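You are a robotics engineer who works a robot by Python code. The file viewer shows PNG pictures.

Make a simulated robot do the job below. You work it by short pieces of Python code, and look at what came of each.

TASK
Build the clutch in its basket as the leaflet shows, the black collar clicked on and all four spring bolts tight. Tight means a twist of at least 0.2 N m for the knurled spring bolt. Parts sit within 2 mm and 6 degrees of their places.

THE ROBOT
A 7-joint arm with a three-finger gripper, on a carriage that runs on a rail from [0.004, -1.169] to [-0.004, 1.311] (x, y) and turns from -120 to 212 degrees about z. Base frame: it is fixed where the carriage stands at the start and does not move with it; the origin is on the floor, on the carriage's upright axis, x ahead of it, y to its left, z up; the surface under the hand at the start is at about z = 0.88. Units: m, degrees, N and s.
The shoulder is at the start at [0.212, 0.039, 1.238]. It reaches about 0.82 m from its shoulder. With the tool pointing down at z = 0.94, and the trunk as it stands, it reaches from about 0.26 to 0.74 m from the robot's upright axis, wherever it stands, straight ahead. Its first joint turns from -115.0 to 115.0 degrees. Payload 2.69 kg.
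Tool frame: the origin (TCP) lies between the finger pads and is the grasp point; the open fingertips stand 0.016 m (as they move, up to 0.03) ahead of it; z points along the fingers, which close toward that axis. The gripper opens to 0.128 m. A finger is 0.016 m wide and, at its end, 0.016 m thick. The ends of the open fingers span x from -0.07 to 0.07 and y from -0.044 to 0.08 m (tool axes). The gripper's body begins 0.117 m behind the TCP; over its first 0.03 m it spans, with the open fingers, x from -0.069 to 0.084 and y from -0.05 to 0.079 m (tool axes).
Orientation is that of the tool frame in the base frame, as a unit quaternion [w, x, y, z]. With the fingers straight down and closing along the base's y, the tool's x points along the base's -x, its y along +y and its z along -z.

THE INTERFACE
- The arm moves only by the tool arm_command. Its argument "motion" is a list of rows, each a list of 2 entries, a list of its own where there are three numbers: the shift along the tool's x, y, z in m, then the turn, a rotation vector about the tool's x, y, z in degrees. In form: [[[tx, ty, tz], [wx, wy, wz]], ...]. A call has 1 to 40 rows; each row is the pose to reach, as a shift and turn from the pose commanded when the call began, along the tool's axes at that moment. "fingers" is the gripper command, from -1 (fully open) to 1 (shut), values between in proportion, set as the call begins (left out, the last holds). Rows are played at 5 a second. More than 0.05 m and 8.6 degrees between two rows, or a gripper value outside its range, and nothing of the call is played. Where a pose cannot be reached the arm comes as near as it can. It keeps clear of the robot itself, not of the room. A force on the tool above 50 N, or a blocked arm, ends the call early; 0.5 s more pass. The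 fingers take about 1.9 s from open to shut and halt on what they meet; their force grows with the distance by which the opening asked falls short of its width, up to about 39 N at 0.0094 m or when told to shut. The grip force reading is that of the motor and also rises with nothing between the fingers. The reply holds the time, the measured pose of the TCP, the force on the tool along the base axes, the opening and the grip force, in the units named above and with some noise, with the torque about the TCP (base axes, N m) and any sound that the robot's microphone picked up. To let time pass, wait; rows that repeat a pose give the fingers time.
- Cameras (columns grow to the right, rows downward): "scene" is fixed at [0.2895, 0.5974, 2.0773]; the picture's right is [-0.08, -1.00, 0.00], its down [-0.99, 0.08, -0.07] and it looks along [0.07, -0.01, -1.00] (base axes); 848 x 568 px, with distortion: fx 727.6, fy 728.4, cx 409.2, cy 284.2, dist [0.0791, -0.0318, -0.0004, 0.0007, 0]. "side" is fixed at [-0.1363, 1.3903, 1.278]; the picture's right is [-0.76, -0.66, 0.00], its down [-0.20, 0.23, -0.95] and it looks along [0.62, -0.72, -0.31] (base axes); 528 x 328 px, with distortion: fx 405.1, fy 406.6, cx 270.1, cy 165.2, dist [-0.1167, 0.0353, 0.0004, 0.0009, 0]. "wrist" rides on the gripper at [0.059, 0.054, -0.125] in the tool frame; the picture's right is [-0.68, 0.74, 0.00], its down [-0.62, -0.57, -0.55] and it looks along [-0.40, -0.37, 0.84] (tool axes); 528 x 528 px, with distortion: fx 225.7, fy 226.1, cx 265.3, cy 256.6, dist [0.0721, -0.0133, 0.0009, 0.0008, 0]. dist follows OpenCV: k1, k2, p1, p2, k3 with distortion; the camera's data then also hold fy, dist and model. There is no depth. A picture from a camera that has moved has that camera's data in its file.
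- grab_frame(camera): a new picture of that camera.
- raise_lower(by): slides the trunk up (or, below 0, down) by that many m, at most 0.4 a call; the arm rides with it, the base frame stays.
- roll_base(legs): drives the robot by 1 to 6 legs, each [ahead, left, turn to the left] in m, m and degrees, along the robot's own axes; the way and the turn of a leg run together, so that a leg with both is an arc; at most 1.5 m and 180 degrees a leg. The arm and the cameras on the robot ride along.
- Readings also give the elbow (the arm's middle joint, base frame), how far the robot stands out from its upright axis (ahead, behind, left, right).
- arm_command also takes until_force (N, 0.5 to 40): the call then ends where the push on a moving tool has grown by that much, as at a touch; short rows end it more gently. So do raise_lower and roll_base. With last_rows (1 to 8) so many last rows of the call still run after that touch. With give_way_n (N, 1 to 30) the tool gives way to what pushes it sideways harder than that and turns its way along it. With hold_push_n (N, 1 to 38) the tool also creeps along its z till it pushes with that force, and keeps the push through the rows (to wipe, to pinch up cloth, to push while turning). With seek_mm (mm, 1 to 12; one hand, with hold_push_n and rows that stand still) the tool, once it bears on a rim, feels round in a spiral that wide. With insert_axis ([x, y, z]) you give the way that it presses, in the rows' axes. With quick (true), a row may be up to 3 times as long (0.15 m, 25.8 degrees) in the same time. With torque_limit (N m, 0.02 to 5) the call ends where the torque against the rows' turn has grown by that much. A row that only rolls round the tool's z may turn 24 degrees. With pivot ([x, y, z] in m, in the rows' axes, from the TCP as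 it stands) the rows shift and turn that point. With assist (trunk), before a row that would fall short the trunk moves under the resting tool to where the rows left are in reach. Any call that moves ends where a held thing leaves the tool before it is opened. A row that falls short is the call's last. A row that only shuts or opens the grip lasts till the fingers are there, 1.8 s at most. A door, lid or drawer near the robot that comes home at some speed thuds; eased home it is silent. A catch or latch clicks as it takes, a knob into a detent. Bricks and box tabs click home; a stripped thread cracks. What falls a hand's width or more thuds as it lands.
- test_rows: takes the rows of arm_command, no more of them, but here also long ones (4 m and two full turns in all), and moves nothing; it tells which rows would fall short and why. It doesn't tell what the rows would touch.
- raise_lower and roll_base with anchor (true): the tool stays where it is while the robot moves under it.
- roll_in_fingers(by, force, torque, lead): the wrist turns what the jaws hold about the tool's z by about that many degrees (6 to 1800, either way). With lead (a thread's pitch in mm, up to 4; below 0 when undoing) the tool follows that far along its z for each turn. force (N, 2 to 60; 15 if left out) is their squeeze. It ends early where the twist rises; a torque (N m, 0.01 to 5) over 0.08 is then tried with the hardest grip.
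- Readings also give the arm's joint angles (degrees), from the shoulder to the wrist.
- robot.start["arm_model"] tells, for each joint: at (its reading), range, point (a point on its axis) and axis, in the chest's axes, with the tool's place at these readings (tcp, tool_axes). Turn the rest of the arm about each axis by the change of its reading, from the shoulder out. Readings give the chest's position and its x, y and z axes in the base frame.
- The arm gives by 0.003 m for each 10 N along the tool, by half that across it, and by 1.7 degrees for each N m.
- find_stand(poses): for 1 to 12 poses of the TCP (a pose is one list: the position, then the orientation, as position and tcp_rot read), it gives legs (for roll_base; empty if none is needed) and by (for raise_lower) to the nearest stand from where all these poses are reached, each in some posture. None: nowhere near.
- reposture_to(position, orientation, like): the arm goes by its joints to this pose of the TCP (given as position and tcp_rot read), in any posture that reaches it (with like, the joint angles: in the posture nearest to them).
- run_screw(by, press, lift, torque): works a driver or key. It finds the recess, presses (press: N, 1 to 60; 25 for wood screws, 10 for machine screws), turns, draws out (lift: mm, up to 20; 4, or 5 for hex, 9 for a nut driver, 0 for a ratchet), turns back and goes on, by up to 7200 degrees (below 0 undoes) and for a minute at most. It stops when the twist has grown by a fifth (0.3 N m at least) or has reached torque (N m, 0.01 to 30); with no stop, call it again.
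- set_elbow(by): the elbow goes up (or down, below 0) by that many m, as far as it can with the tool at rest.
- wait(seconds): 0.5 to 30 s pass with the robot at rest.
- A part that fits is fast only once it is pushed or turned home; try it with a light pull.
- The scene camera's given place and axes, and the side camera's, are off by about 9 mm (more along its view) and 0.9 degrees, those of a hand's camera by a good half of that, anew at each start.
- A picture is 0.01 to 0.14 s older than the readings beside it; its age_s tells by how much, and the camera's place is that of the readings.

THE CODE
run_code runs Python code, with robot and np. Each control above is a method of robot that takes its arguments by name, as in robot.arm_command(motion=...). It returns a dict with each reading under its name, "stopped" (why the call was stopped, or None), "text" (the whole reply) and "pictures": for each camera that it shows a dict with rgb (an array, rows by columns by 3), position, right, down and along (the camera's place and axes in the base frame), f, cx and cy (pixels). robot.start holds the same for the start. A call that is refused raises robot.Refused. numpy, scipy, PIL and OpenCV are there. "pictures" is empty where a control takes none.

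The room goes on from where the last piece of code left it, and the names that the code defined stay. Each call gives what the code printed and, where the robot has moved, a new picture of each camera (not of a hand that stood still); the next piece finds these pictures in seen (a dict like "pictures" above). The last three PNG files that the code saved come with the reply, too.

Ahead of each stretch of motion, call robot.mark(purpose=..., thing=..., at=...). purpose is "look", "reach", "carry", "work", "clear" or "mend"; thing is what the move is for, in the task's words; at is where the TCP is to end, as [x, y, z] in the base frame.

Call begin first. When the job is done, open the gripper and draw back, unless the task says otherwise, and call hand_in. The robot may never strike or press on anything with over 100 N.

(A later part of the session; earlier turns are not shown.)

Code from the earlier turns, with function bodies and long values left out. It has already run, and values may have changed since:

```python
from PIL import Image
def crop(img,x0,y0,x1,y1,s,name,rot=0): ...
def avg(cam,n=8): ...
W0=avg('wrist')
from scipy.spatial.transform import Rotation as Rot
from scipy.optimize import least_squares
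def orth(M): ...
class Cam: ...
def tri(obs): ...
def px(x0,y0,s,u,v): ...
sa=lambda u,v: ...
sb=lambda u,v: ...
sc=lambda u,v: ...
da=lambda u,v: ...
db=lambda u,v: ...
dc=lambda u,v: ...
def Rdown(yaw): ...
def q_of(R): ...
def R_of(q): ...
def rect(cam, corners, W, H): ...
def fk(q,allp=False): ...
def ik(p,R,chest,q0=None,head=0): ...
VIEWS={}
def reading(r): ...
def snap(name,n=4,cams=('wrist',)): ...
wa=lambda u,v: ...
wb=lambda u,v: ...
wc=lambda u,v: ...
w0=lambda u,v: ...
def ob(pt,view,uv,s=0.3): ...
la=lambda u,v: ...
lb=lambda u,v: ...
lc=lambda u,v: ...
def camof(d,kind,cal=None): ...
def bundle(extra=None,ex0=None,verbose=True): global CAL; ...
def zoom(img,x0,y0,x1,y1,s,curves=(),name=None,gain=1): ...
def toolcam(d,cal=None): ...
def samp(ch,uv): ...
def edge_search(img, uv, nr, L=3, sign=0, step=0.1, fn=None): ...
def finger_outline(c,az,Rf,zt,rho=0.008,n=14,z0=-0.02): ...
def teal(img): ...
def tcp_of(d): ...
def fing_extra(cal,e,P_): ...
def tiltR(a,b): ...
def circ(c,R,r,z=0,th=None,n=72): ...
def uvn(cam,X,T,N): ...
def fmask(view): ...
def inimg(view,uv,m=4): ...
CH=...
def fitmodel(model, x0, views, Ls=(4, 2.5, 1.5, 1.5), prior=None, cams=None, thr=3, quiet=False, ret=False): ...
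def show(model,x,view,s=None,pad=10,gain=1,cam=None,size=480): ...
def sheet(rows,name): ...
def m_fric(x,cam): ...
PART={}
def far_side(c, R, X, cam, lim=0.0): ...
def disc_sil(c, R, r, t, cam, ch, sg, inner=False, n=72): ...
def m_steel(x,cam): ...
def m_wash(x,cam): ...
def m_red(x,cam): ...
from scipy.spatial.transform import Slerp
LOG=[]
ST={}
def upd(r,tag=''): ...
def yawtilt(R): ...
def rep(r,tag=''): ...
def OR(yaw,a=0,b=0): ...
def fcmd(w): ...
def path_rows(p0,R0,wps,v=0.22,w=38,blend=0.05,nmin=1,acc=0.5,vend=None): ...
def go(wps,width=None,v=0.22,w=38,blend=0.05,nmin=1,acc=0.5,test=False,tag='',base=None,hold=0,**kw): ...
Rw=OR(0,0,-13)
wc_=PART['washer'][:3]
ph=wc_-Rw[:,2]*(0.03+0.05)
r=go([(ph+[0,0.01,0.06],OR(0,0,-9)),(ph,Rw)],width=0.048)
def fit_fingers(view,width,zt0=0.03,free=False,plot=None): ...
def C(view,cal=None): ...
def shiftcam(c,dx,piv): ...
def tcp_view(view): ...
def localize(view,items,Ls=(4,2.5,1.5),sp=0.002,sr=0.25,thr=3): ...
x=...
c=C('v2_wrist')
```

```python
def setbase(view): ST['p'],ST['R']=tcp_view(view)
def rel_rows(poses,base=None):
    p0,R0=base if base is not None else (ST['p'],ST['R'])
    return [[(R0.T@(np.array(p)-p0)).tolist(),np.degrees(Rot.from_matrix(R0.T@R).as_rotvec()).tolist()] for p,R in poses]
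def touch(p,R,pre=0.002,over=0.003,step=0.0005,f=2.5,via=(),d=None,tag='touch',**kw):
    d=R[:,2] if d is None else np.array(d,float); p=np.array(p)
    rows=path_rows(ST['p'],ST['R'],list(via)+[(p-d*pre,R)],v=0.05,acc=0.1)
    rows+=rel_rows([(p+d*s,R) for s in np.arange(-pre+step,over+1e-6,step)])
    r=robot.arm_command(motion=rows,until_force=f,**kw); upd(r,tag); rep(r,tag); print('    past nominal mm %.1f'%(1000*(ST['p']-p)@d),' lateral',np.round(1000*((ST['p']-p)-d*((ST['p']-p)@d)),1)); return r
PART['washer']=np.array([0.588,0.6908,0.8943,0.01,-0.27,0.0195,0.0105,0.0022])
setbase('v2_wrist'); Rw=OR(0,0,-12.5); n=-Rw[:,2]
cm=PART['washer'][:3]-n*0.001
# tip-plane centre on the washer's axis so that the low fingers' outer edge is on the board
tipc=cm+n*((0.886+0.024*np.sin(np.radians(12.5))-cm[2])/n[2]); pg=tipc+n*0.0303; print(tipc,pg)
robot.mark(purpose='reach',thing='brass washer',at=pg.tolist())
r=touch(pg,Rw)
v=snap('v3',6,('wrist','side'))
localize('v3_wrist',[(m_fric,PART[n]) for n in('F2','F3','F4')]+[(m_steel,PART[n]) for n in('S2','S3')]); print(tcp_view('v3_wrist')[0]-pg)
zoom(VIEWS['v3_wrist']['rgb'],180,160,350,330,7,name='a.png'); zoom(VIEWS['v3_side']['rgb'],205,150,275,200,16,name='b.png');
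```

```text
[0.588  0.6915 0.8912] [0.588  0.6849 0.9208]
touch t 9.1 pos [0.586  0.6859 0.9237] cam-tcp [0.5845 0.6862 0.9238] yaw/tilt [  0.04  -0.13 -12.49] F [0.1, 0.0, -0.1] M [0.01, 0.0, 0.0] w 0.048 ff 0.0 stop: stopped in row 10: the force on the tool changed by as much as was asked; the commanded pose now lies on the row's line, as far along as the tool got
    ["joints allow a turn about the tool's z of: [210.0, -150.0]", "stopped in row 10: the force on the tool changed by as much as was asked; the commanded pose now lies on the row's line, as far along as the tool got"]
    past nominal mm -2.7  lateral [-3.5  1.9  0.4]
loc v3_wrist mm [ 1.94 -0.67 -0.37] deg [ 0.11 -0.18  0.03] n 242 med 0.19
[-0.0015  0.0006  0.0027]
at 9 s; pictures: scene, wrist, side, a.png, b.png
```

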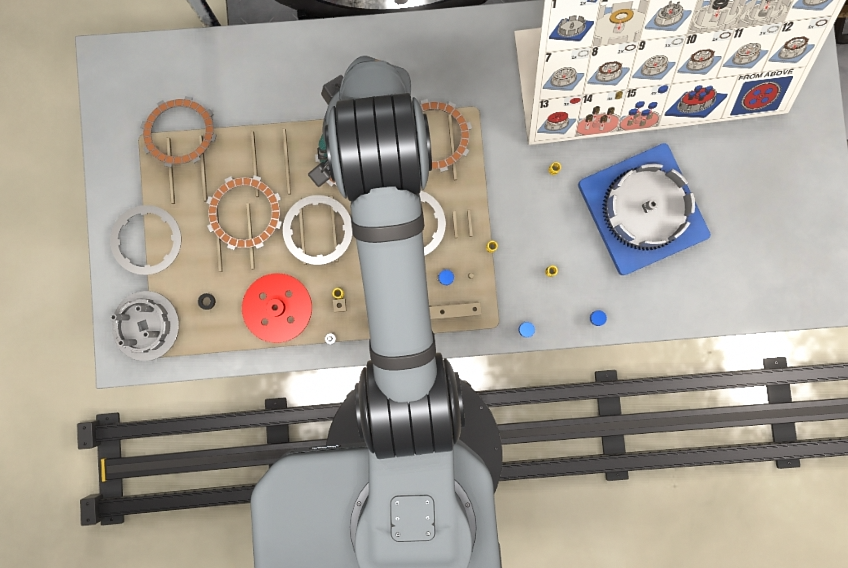

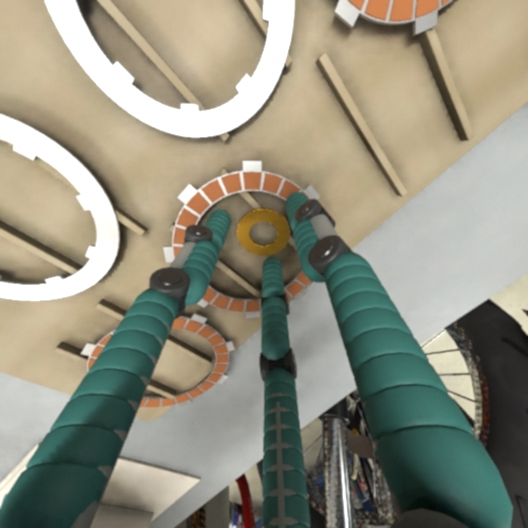

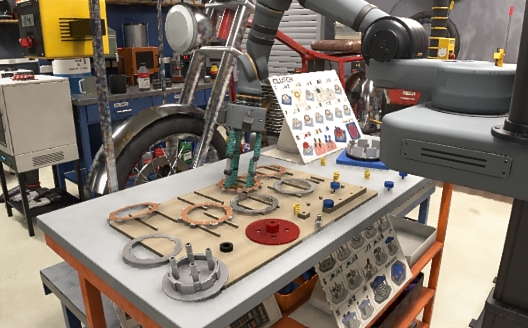

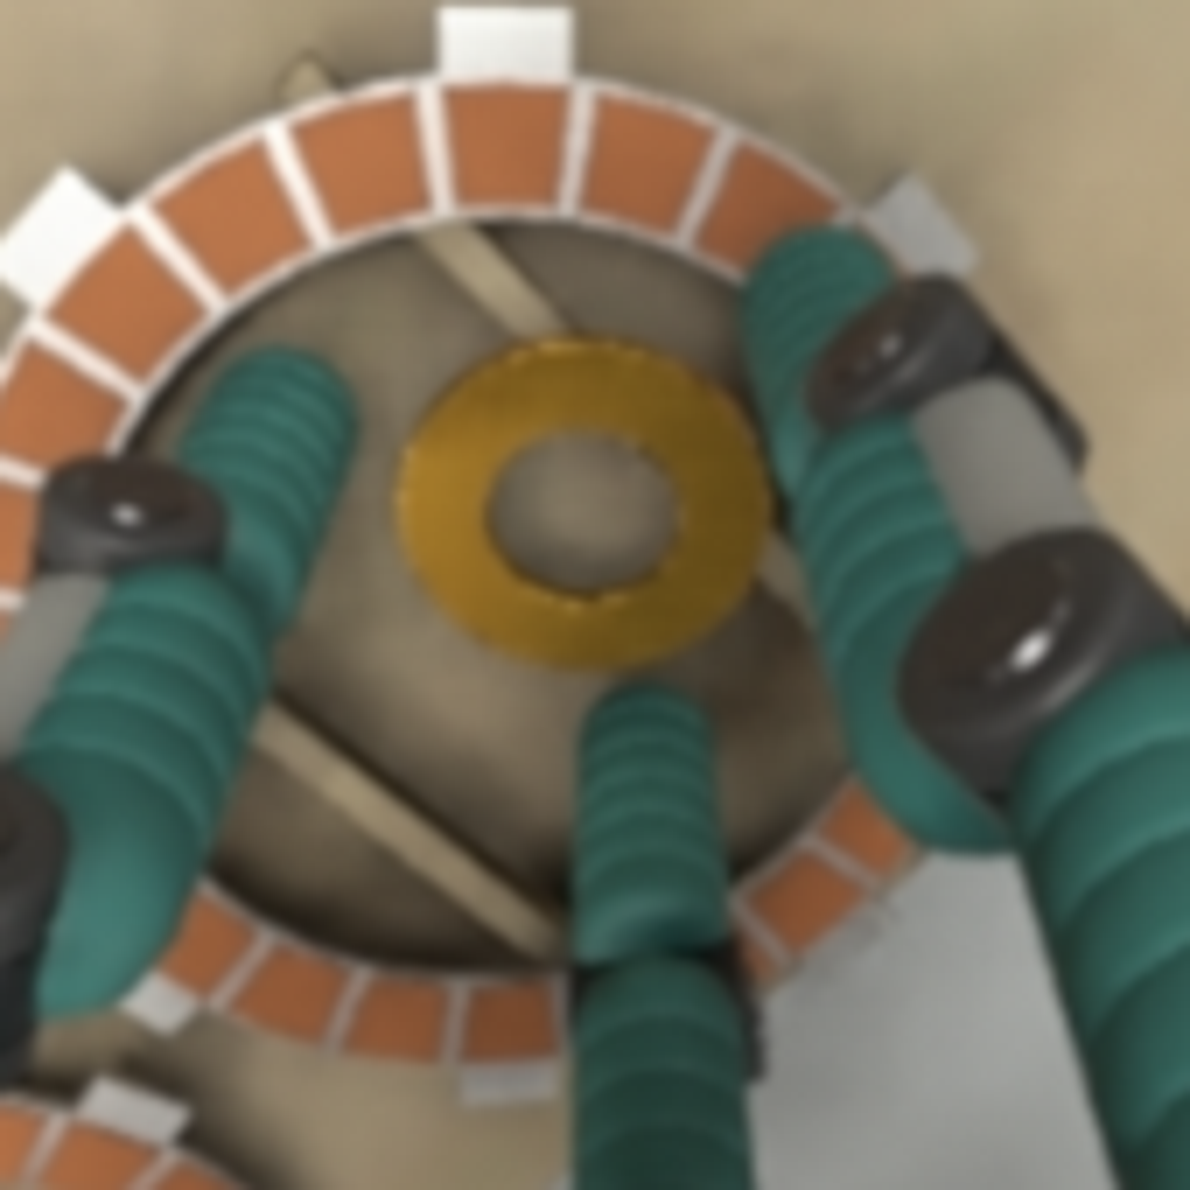

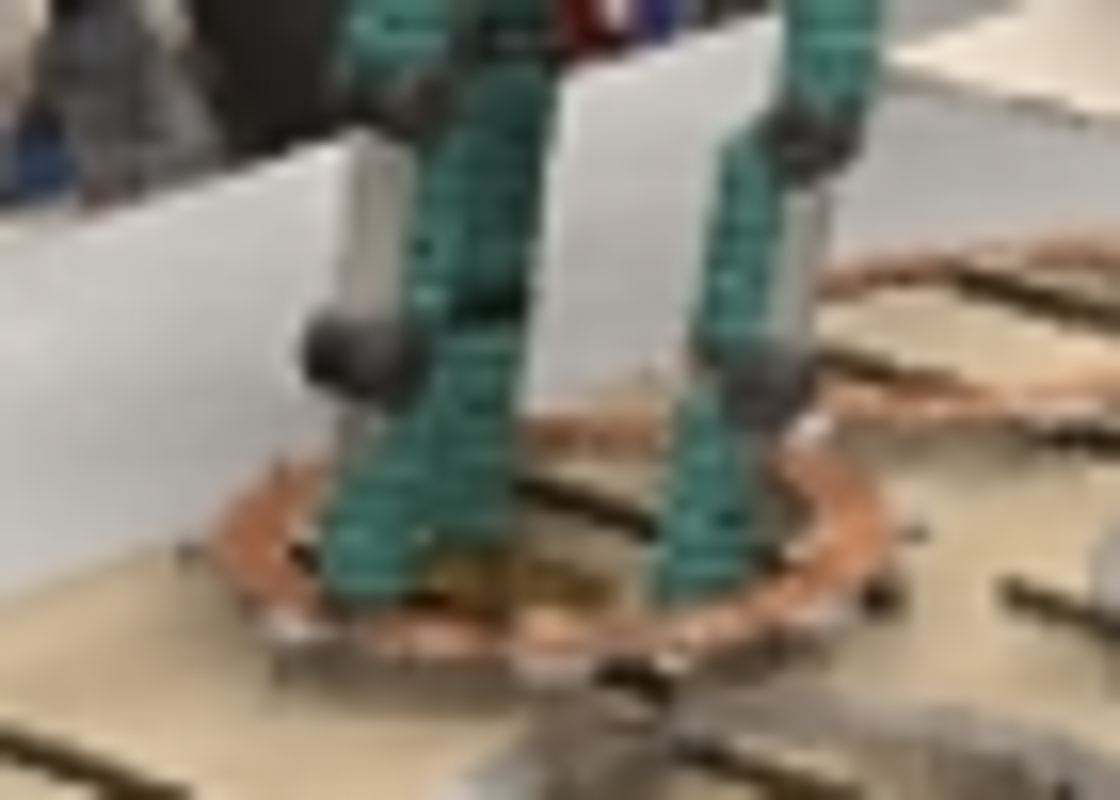

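```python
setbase('v3_wrist')
r=touch(pg,Rw,pre=0.0028,over=0.002,step=0.0004,f=3.5)
v=snap('v4',6,('wrist',))
localize('v4_wrist',[(m_fric,PART[n]) for n in('F2','F3','F4')]+[(m_steel,PART[n]) for n in('S2','S3')]); print(tcp_view('v4_wrist')[0]-pg)
zoom(VIEWS['v4_wrist']['rgb'],180,160,350,330,7,name='a.png')
for vv in('v2_wrist','v3_wrist','v4_wrist'):
    for n_,m in (('F3',m_fric),('washer',m_wash)):
        x=fitmodel(m,PART[n_],[vv],Ls=(2,1.5),prior=lambda x:np.r_[(x[5:]-PART[n_][5:])/1e-5],quiet=True); print(vv,n_,(x-PART[n_])[:3]*1000,np.degrees(x[3:5]))
```

```text
touch t 10.8 pos [0.5859 0.6855 0.9233] cam-tcp [0.5867 0.6854 0.9248] yaw/tilt [  0.05  -0.07 -12.43] F [0.0, 0.4, 0.8] M [-0.05, -0.03, 0.0] w 0.048 ff 0.3 stop: stopped in row 6: the force on the tool changed by as much as was asked; the commanded pose now lies on the row's line, as far along as the tool got
    ["joints allow a turn about the tool's z of: [210.0, -150.0]", "stopped in row 6: the force on the tool changed by as much as was asked; the commanded pose now lies on the row's line, as far along as the tool got"]
    past nominal mm -3.8  lateral [-1.3  1.3  0.3]
loc v4_wrist mm [ 0.99 -1.29 -1.37] deg [ 0.14 -0.24  0.01] n 245 med 0.2
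[-0.0003 -0.0008  0.0026]
v2_wrist F3 [-0.1766  0.0816  0.1009] [-0.6041 -0.2275]
v2_wrist washer [ 0.2213 -0.0309 -0.7883] [ -0.0946 -14.6484]
v3_wrist F3 [-0.1329  0.0727  0.3542] [-0.6324 -0.2942]
v3_wrist washer [-0.4577  0.2292  1.7617] [  0.927 -14.921]
v4_wrist F3 [-0.1126  0.112   0.3156] [-0.5513 -0.0941]
v4_wrist washer [-0.1334  0.095   0.7344] [  0.2809 -14.6504]
at 11 s; pictures: scene, wrist, side, a.png
```

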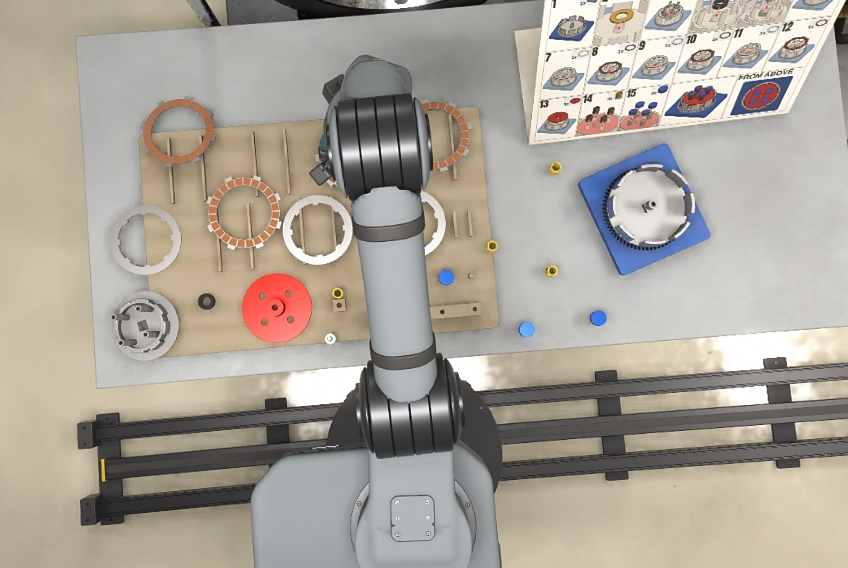

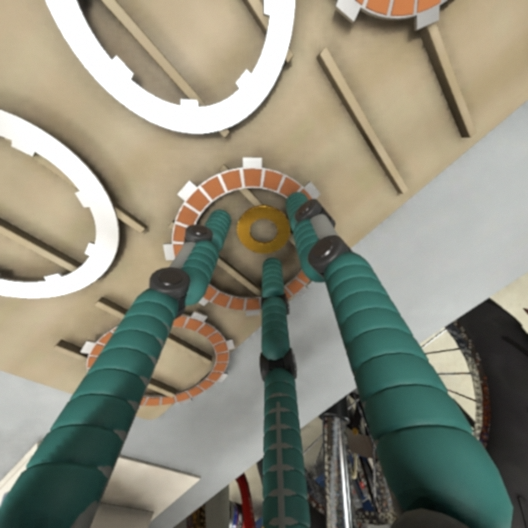

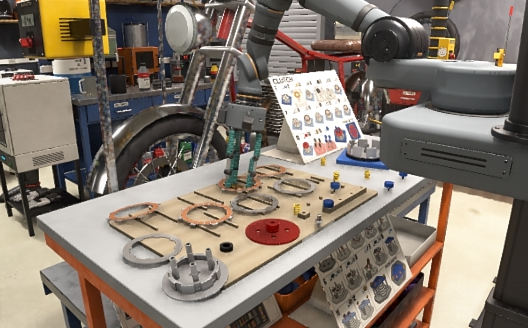

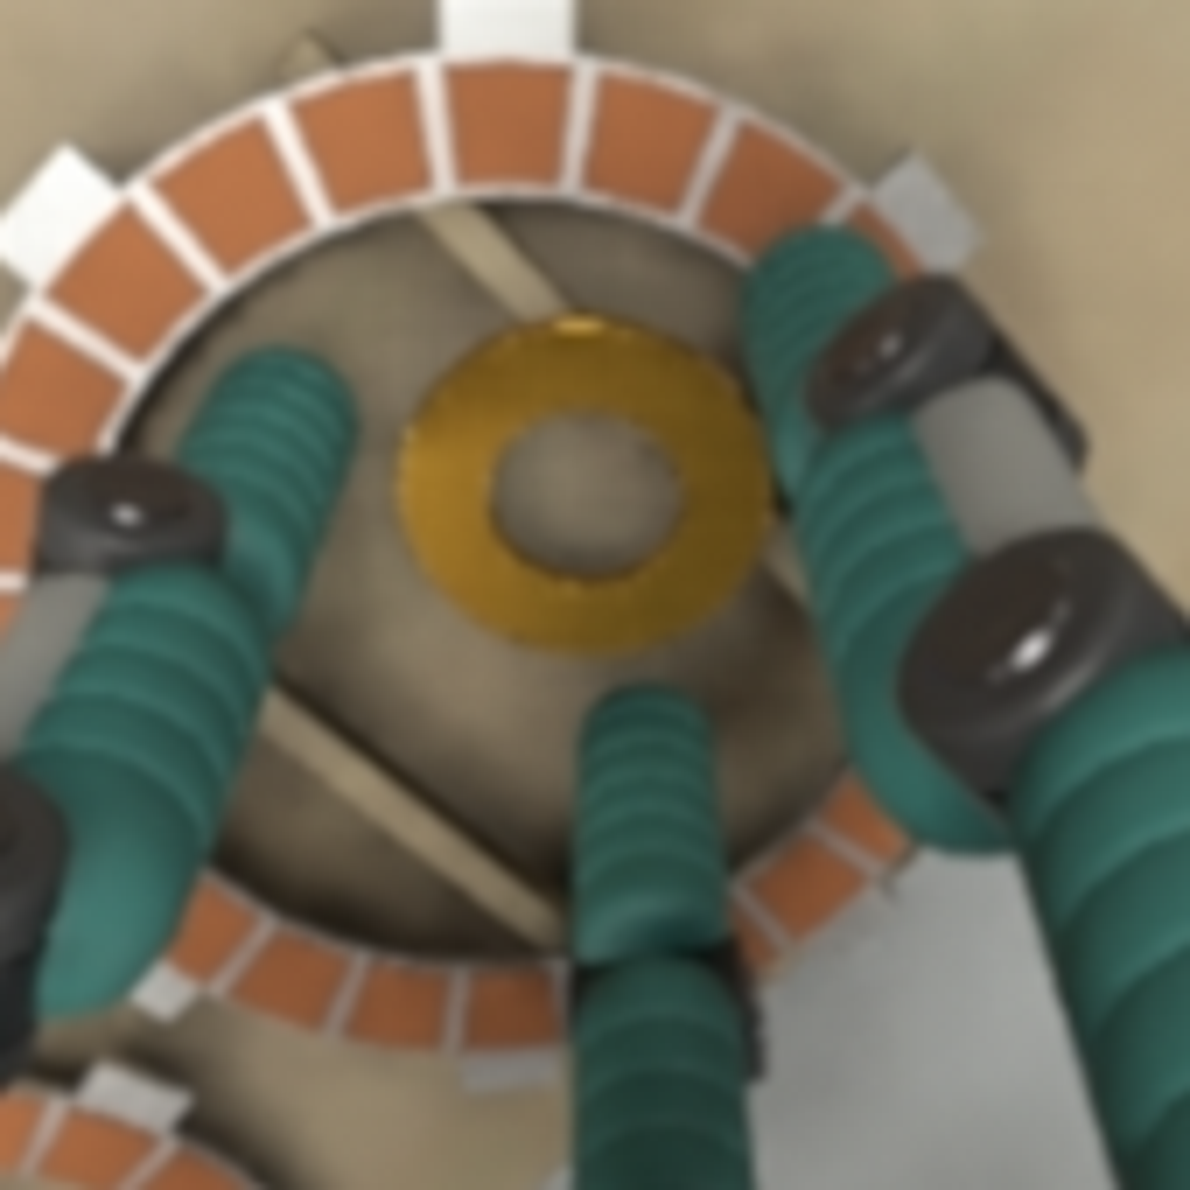

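```python
def grip(width,n=1,tag='grip',**kw):
    r=robot.arm_command(motion=[[[0,0,0],[0,0,0]]]*n,fingers=fcmd(width),**kw); upd(r,tag); rep(r,tag); return r
r=grip(0.035)
v=snap('v5',6,('wrist',))
zoom(VIEWS['v5_wrist']['rgb'],180,160,350,330,7,name='a.png')
localize('v5_wrist',[(m_fric,PART[n]) for n in('F2','F3','F4')]+[(m_steel,PART[n]) for n in('S2','S3')]); print(tcp_view('v5_wrist')[0]-pg)
x=fitmodel(m_wash,PART['washer'],['v5_wrist'],Ls=(3,2,1.5),prior=lambda x:np.r_[(x[5:]-PART['washer'][5:])/1e-5]); print((x-PART['washer'])[:3]*1000,np.degrees(x[3:5]))
```

```text
grip t 11.7 pos [0.5859 0.6854 0.9232] cam-tcp [0.5867 0.6854 0.9248] yaw/tilt [  0.05  -0.06 -12.43] F [0.0, -0.6, 0.1] M [-0.02, -0.02, 0.03] w 0.0394 ff 15.3 stop: None
    ['mean force: [0.07, 0.05, 0.33]', "joints allow a turn about the tool's z of: [210.0, -150.0]"]
loc v5_wrist mm [ 0.98 -1.39 -1.37] deg [ 0.17 -0.27  0.01] n 244 med 0.11
[-0.0003 -0.0009  0.0026]
  med|res| [('v5_wri', 0, 27, 0.12), ('v5_wri', 1, 32, 0.11)]
[ 0.1885 -0.4457 -0.6674] [ -1.5768 -12.71  ]
at 12 s; pictures: scene, wrist, side, a.png
```

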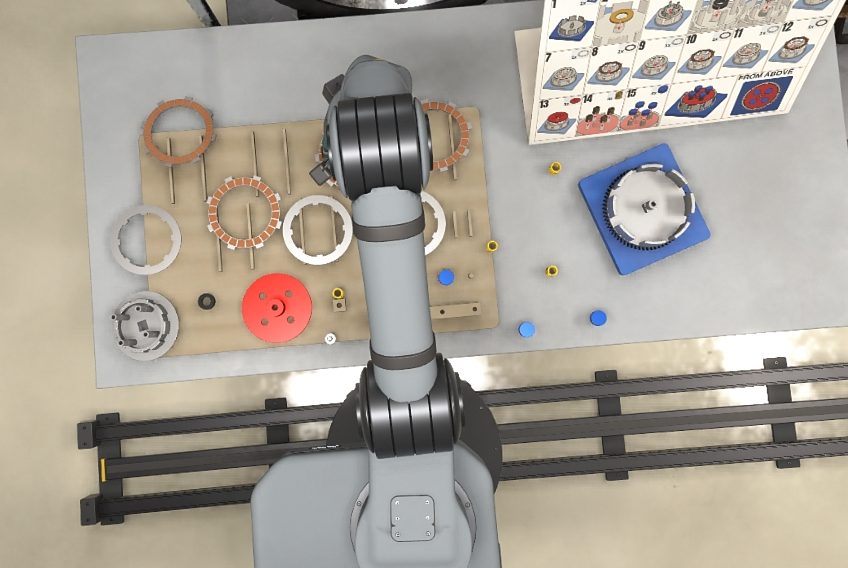

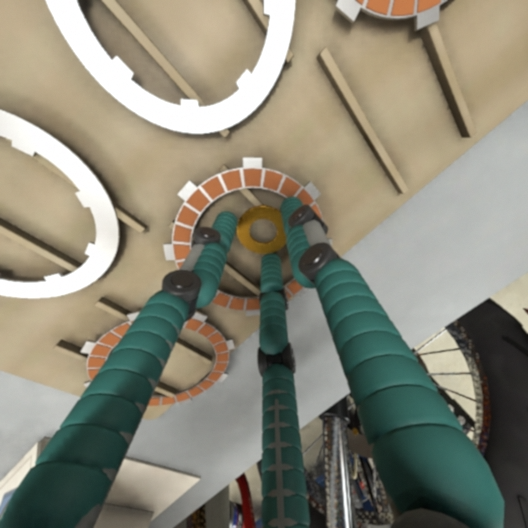

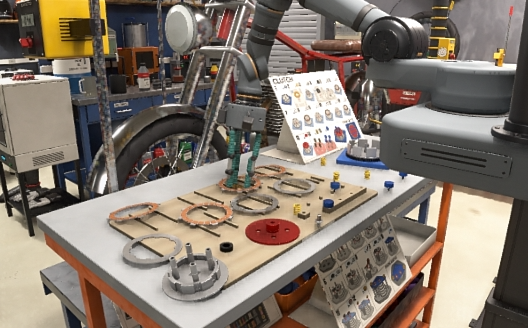

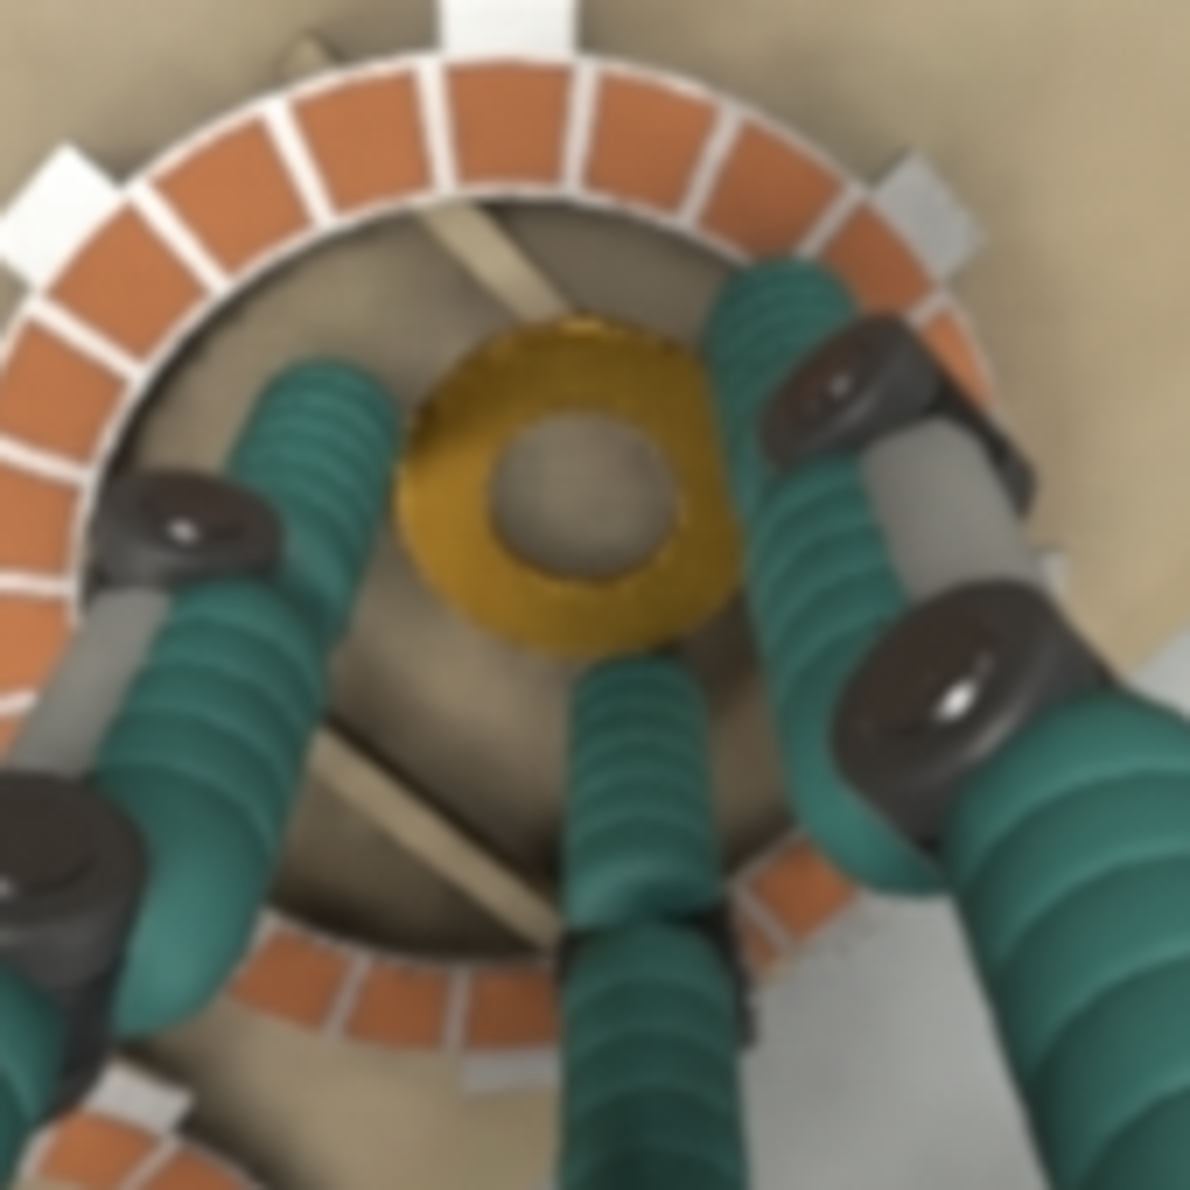

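```python
def camat(p,R):
    c=toolcam(W0); return Cam(W0,np.array(p)+R@c.p,R@c.R)
s5=np.array([0.712,0.075,1.075])
for yaw in(-30,-15,0,15,30,45):
    print(yaw,[np.round(camat([0.465,0.213,z],OR(yaw)).proj(s5)) for z in(1.0,1.03,1.06)])
setbase('v5_wrist')
BK=np.array([0.4649,0.2132])
wps=[(ST['p']+[-0.005,-0.02,0.10],OR(0,0,-8)),(np.r_[BK+[0,0.06],1.03],OR(0)),(np.r_[BK,1.0],OR(0))]
go(wps,test=True)
```

```text
-30 [array([514., 528.]), array([482., 475.]), array([457., 433.])]
-15 [array([416., 536.]), array([399., 487.]), array([385., 447.])]
0 [array([333., 539.]), array([326., 492.]), array([320., 455.])]
15 [array([256., 539.]), array([257., 493.]), array([258., 456.])]
30 [array([179., 537.]), array([189., 490.]), array([197., 453.])]
45 [array([ 95., 532.]), array([115., 483.]), array([131., 443.])]
15 every row is in reach
at 12 s; pictures: scene, wrist, side
```

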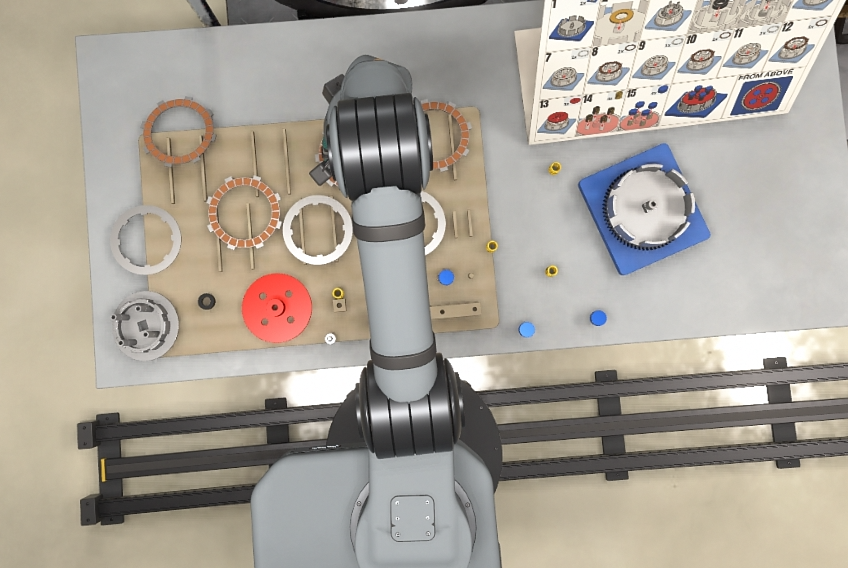

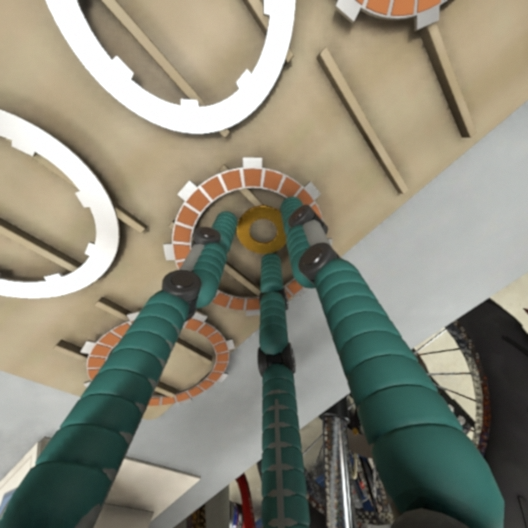

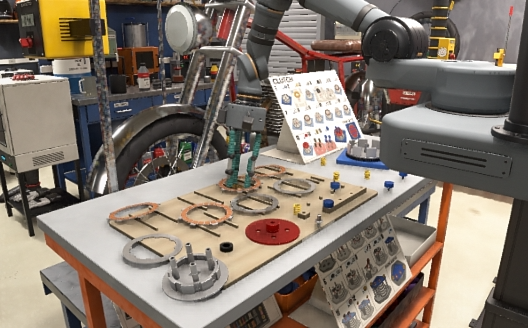

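```python
robot.mark(purpose='carry',thing='brass washer',at=[0.465,0.213,0.94])
wps=[(ST['p']+[-0.003,-0.022,0.11],OR(0,0,-9)),(np.r_[BK,1.035],OR(-4))]
r=go(wps,blend=0.08)
v=snap('v6',8,('wrist','side','scene'))
zoom(VIEWS['v6_wrist']['rgb'],170,100,360,290,6,name='a.png'); crop(VIEWS['v6_wrist']['rgb'],160,300,420,528,5,'b.png',rot=180)
```

```text
t 15.0 pos [0.4665 0.2143 1.0367] cam-tcp [0.4639 0.2144 1.038 ] yaw/tilt [-3.97  0.37  0.02] F [-0.7, -0.5, -0.5] M [0.02, 0.0, 0.01] w 0.0396 ff 14.4 stop: None
    ["joints allow a turn about the tool's z of: [250.0, -120.0]"]
    err mm [-1.   1.2  3. ] deg [-0.02  0.37  0.03] q [39.2, 8.0, 43.4, 87.2, -16.1, 58.1, -58.5]
at 15 s; pictures: scene, wrist, side, a.png, b.png
```

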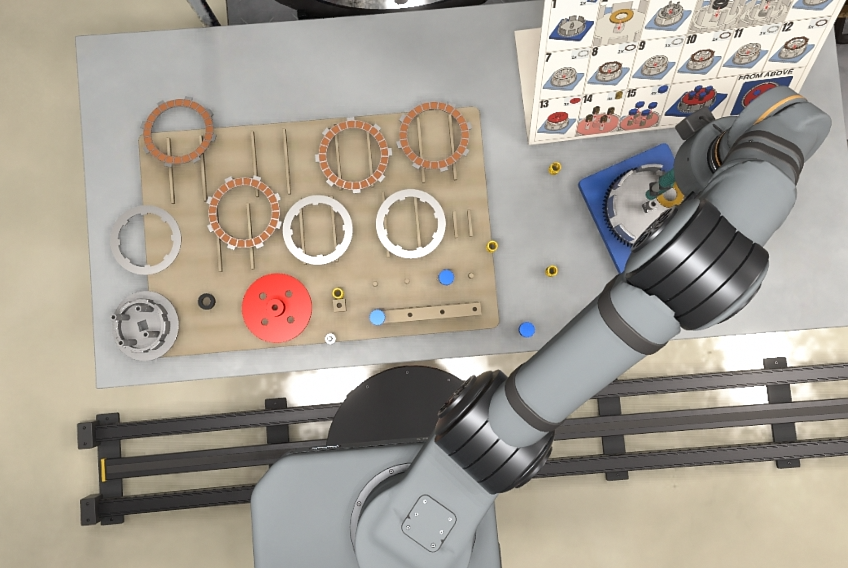

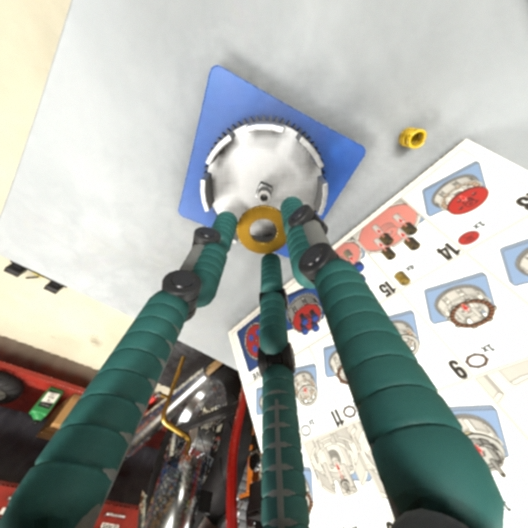

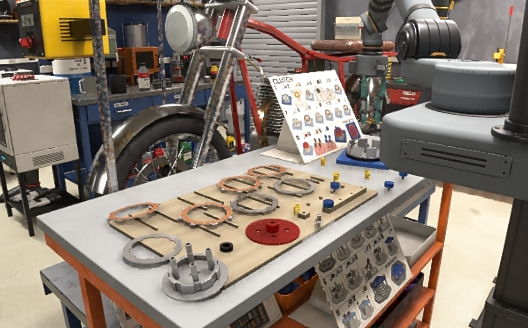

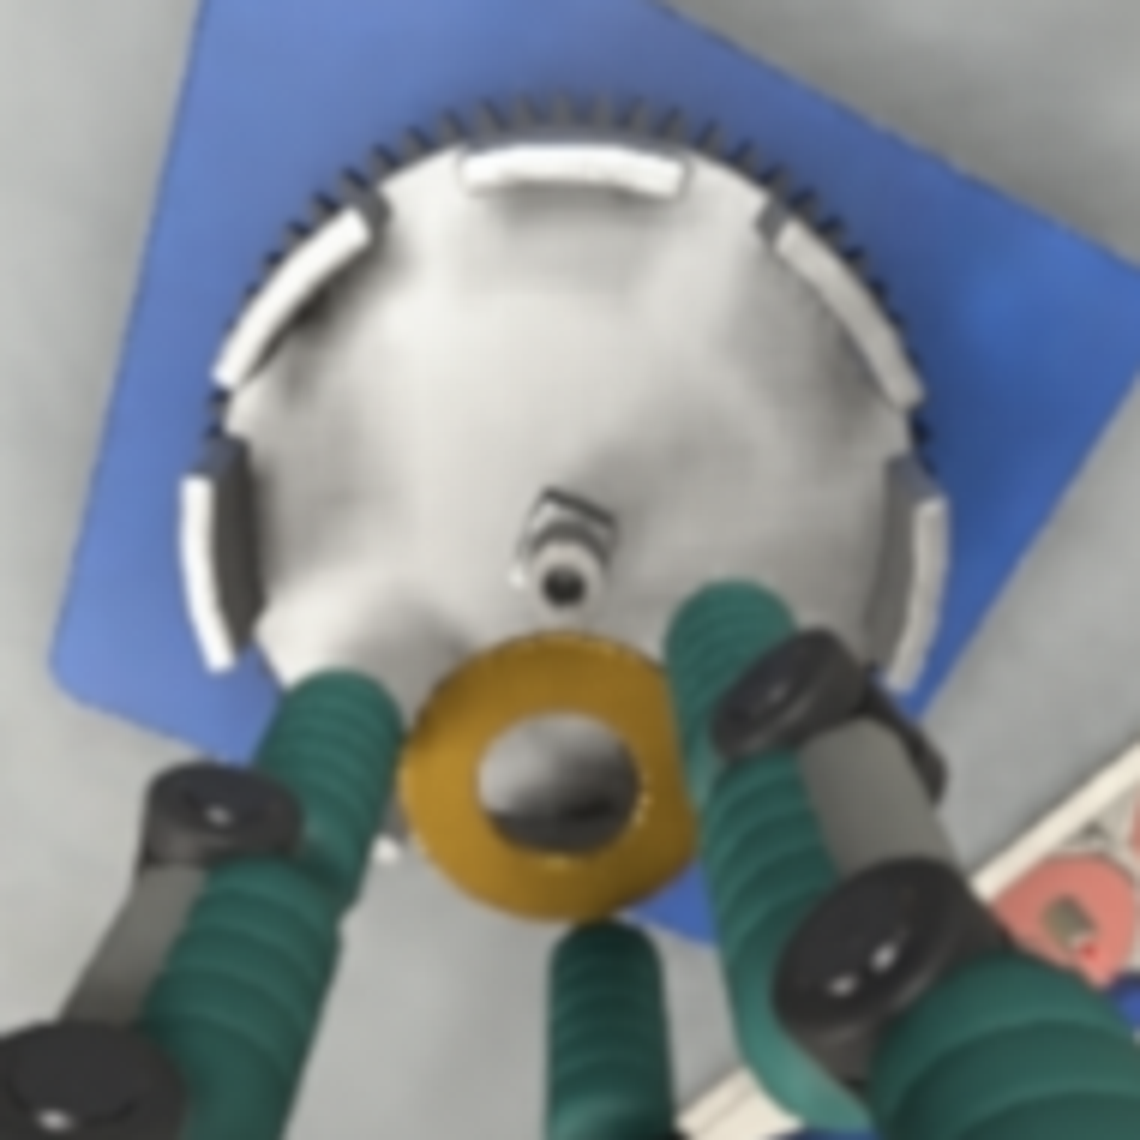

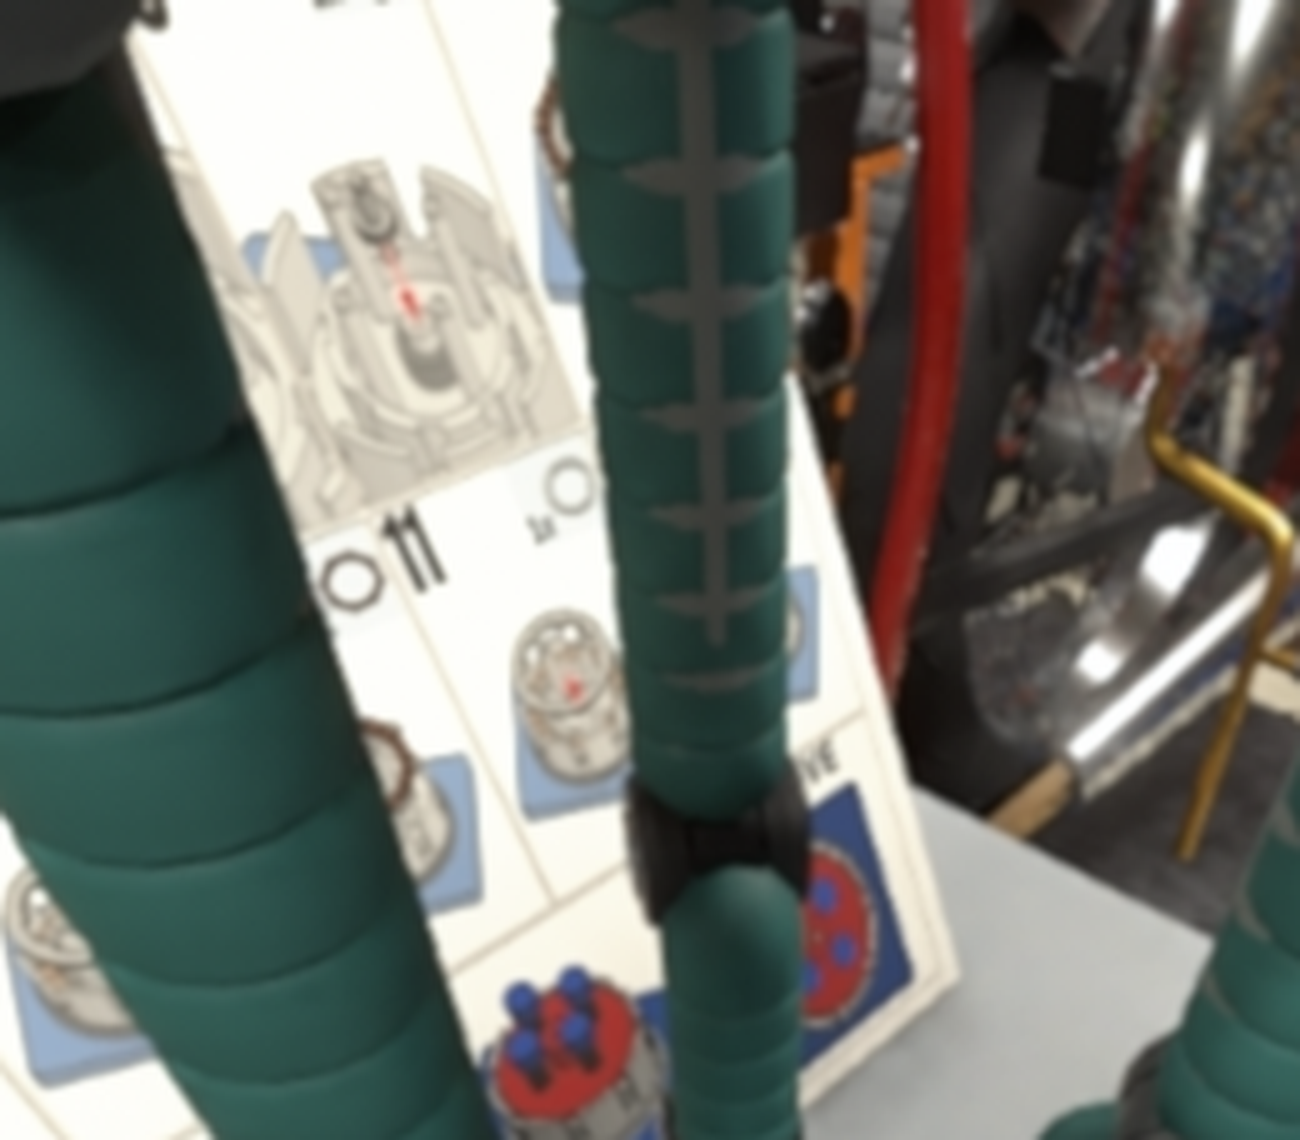

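```python
def seg(A,B,N,n=4,m=0.2):
    t=np.linspace(m,1-m,n)[:,None]; A=np.array(A);B=np.array(B); T=(B-A)/np.linalg.norm(B-A); return A+(B-A)*t,np.tile(T,(n,1)),np.tile(N,(n,1))
def cat(L): return tuple(np.concatenate([l[i] for l in L]) for i in range(3))
I3=np.eye(3)
def ev(a): return np.array([np.cos(a),np.sin(a),0.])
def m_bask(x,cam):
    # x: cx,cy,ztop,phase(slot centre),ri,ro,half wall angle,zshaft,rhole
    c=x[:3]; th=np.concatenate([x[3]+np.radians(22.5+45*k)+np.linspace(-.8,.8,7)*x[6] for k in range(8)])
    ends=[]
    for k in range(8):
        for s in(-1,1):
            a=x[3]+np.radians(22.5+45*k)+s*x[6]; ends.append(seg(c+x[4]*ev(a),c+x[5]*ev(a),s*ev(a+np.pi/2),n=2,m=0.35))
    return [circ(c,I3,x[5],th=th)+('lum',-1),circ(c,I3,x[4],th=th)+('lum',1),cat(ends)+('lum',-1),circ([x[0],x[1],x[7]],I3,x[8],n=16)+('lum',1)]
def m_base(x,cam):
    # blue base: cx,cy,ztop,yaw,half side,thickness
    L=[]
    for k in range(4):
        a=x[3]+k*np.pi/2; n_=ev(a); t=ev(a+np.pi/2); m=x[:3]+n_*x[4]
        if (cam.p-m)@n_>0: m=m-[0,0,x[5]]
        L.append(seg(m-t*x[4],m+t*x[4],n_,n=16,m=0.08))
    return [cat(L)+('br',-1)]
cS=C('v0_scene')
for uv in [(815,183),(910,180),(966,203),(1036,263),(1063,318),(1066,410),(1045,465),(975,535)]:
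    X=cS.onz(sc(*uv),0.93)-np.r_[BK,0.93]; print(np.round(np.hypot(*X[:2]),4),np.round(np.degrees(np.arctan2(X[1],X[0])),1))
print([cS.onz(sc(*uv),0.892) for uv in[(490,258),(935,58),(1160,535),(708,730)]])
```

```text
0.0613 9.2
0.0619 -18.3
0.0615 -35.6
0.0625 -62.0
0.0627 -79.6
0.0621 -106.3
0.0617 -123.5
0.0608 -152.6
[array([0.5181, 0.3162, 0.892 ]), array([0.5705, 0.1682, 0.892 ]), array([0.4101, 0.1133, 0.892 ]), array([0.3595, 0.2617, 0.892 ])]
at 15 s; pictures: none, as the robot has not moved
```

```python
xb=fitmodel(m_bask,[0.4649,0.2132,0.93,np.radians(18),0.0595,0.0645,np.radians(15),0.931,0.003],['v0_scene','v0_wrist'],Ls=(2,1.5,1.2,1.2)); print(xb,np.degrees(xb[[3,6]]))
xbase=fitmodel(m_base,[0.4649,0.2145,0.892,np.radians(19),0.083,0.012],['v0_scene','v0_wrist','v0_side'],Ls=(3,2,1.5)); print(xbase,np.degrees(xbase[3]))
localize('v6_wrist',[(m_bask,xb),(m_base,xbase)],Ls=(4,2.5,1.5))
xb2=fitmodel(m_bask,xb,['v0_scene','v0_wrist','v6_wrist'],Ls=(1.5,1.2,1.2)); print(xb2,np.degrees(xb2[[3,6]]))
vs=['v0_scene','v0_wrist','v6_wrist','v0_side']
sheet([[show(m_bask,xb2,v,size=700) for v in vs[:2]],[show(m_bask,xb2,v,size=700) for v in vs[2:]]],'a.png')
sheet([[show(m_base,xbase,v,size=600) for v in vs[:2]],[show(m_base,xbase,v,size=600) for v in vs[2:]]],'b.png')
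Image.fromarray(np.hstack([zoom(VIEWS['v6_wrist']['rgb'],248,174,282,208,16),zoom(VIEWS['v0_scene']['rgb'],633,189,667,223,16),zoom(VIEWS['v0_wrist']['rgb'],215,68,249,102,16)])).save('c.png')
```

```text
med|res| [('v0_sce', 0, 56, 0.25), ('v0_sce', 1, 55, 0.2), ('v0_sce', 2, 32, 0.2), ('v0_sce', 3, 16, 0.1), ('v0_wri', 0, 56, 0.1), ('v0_wri', 1, 56, 0.2), ('v0_wri', 2, 32, 0.21), ('v0_wri', 3, 16, 0.1)]
[0.4646 0.2136 0.9333 0.3364 0.0585 0.0631 0.2627 0.9327 0.0033] [19.2728 15.0532]
  med|res| [('v0_sce', 0, 45, 0.1), ('v0_wri', 0, 43, 0.11), ('v0_sid', 0, 52, 0.11)]
[0.4625 0.2205 0.8921 0.3372 0.0849 0.0076] 19.322288378845226
loc v6_wrist mm [ 1.01 -0.64 -1.  ] deg [-0.02 -0.42  0.15] n 138 med 0.21
  med|res| [('v0_sce', 0, 56, 0.2), ('v0_sce', 1, 56, 0.2), ('v0_sce', 2, 32, 0.19), ('v0_sce', 3, 16, 0.11), ('v0_wri', 0, 56, 0.1), ('v0_wri', 1, 56, 0.19), ('v0_wri', 2, 32, 0.21), ('v0_wri', 3, 16, 0.15), ('v6_wri', 0, 36, 0.2), ('v6_wri', 1, 35, 0.19), ('v6_wri', 2, 22, 0.27), ('v6_wri', 3, 16, 0.1)]
[0.4647 0.2137 0.9336 0.336  0.0585 0.063  0.2636 0.9326 0.0034] [19.2507 15.1057]
at 15 s; pictures: a.png, b.png, c.png
```

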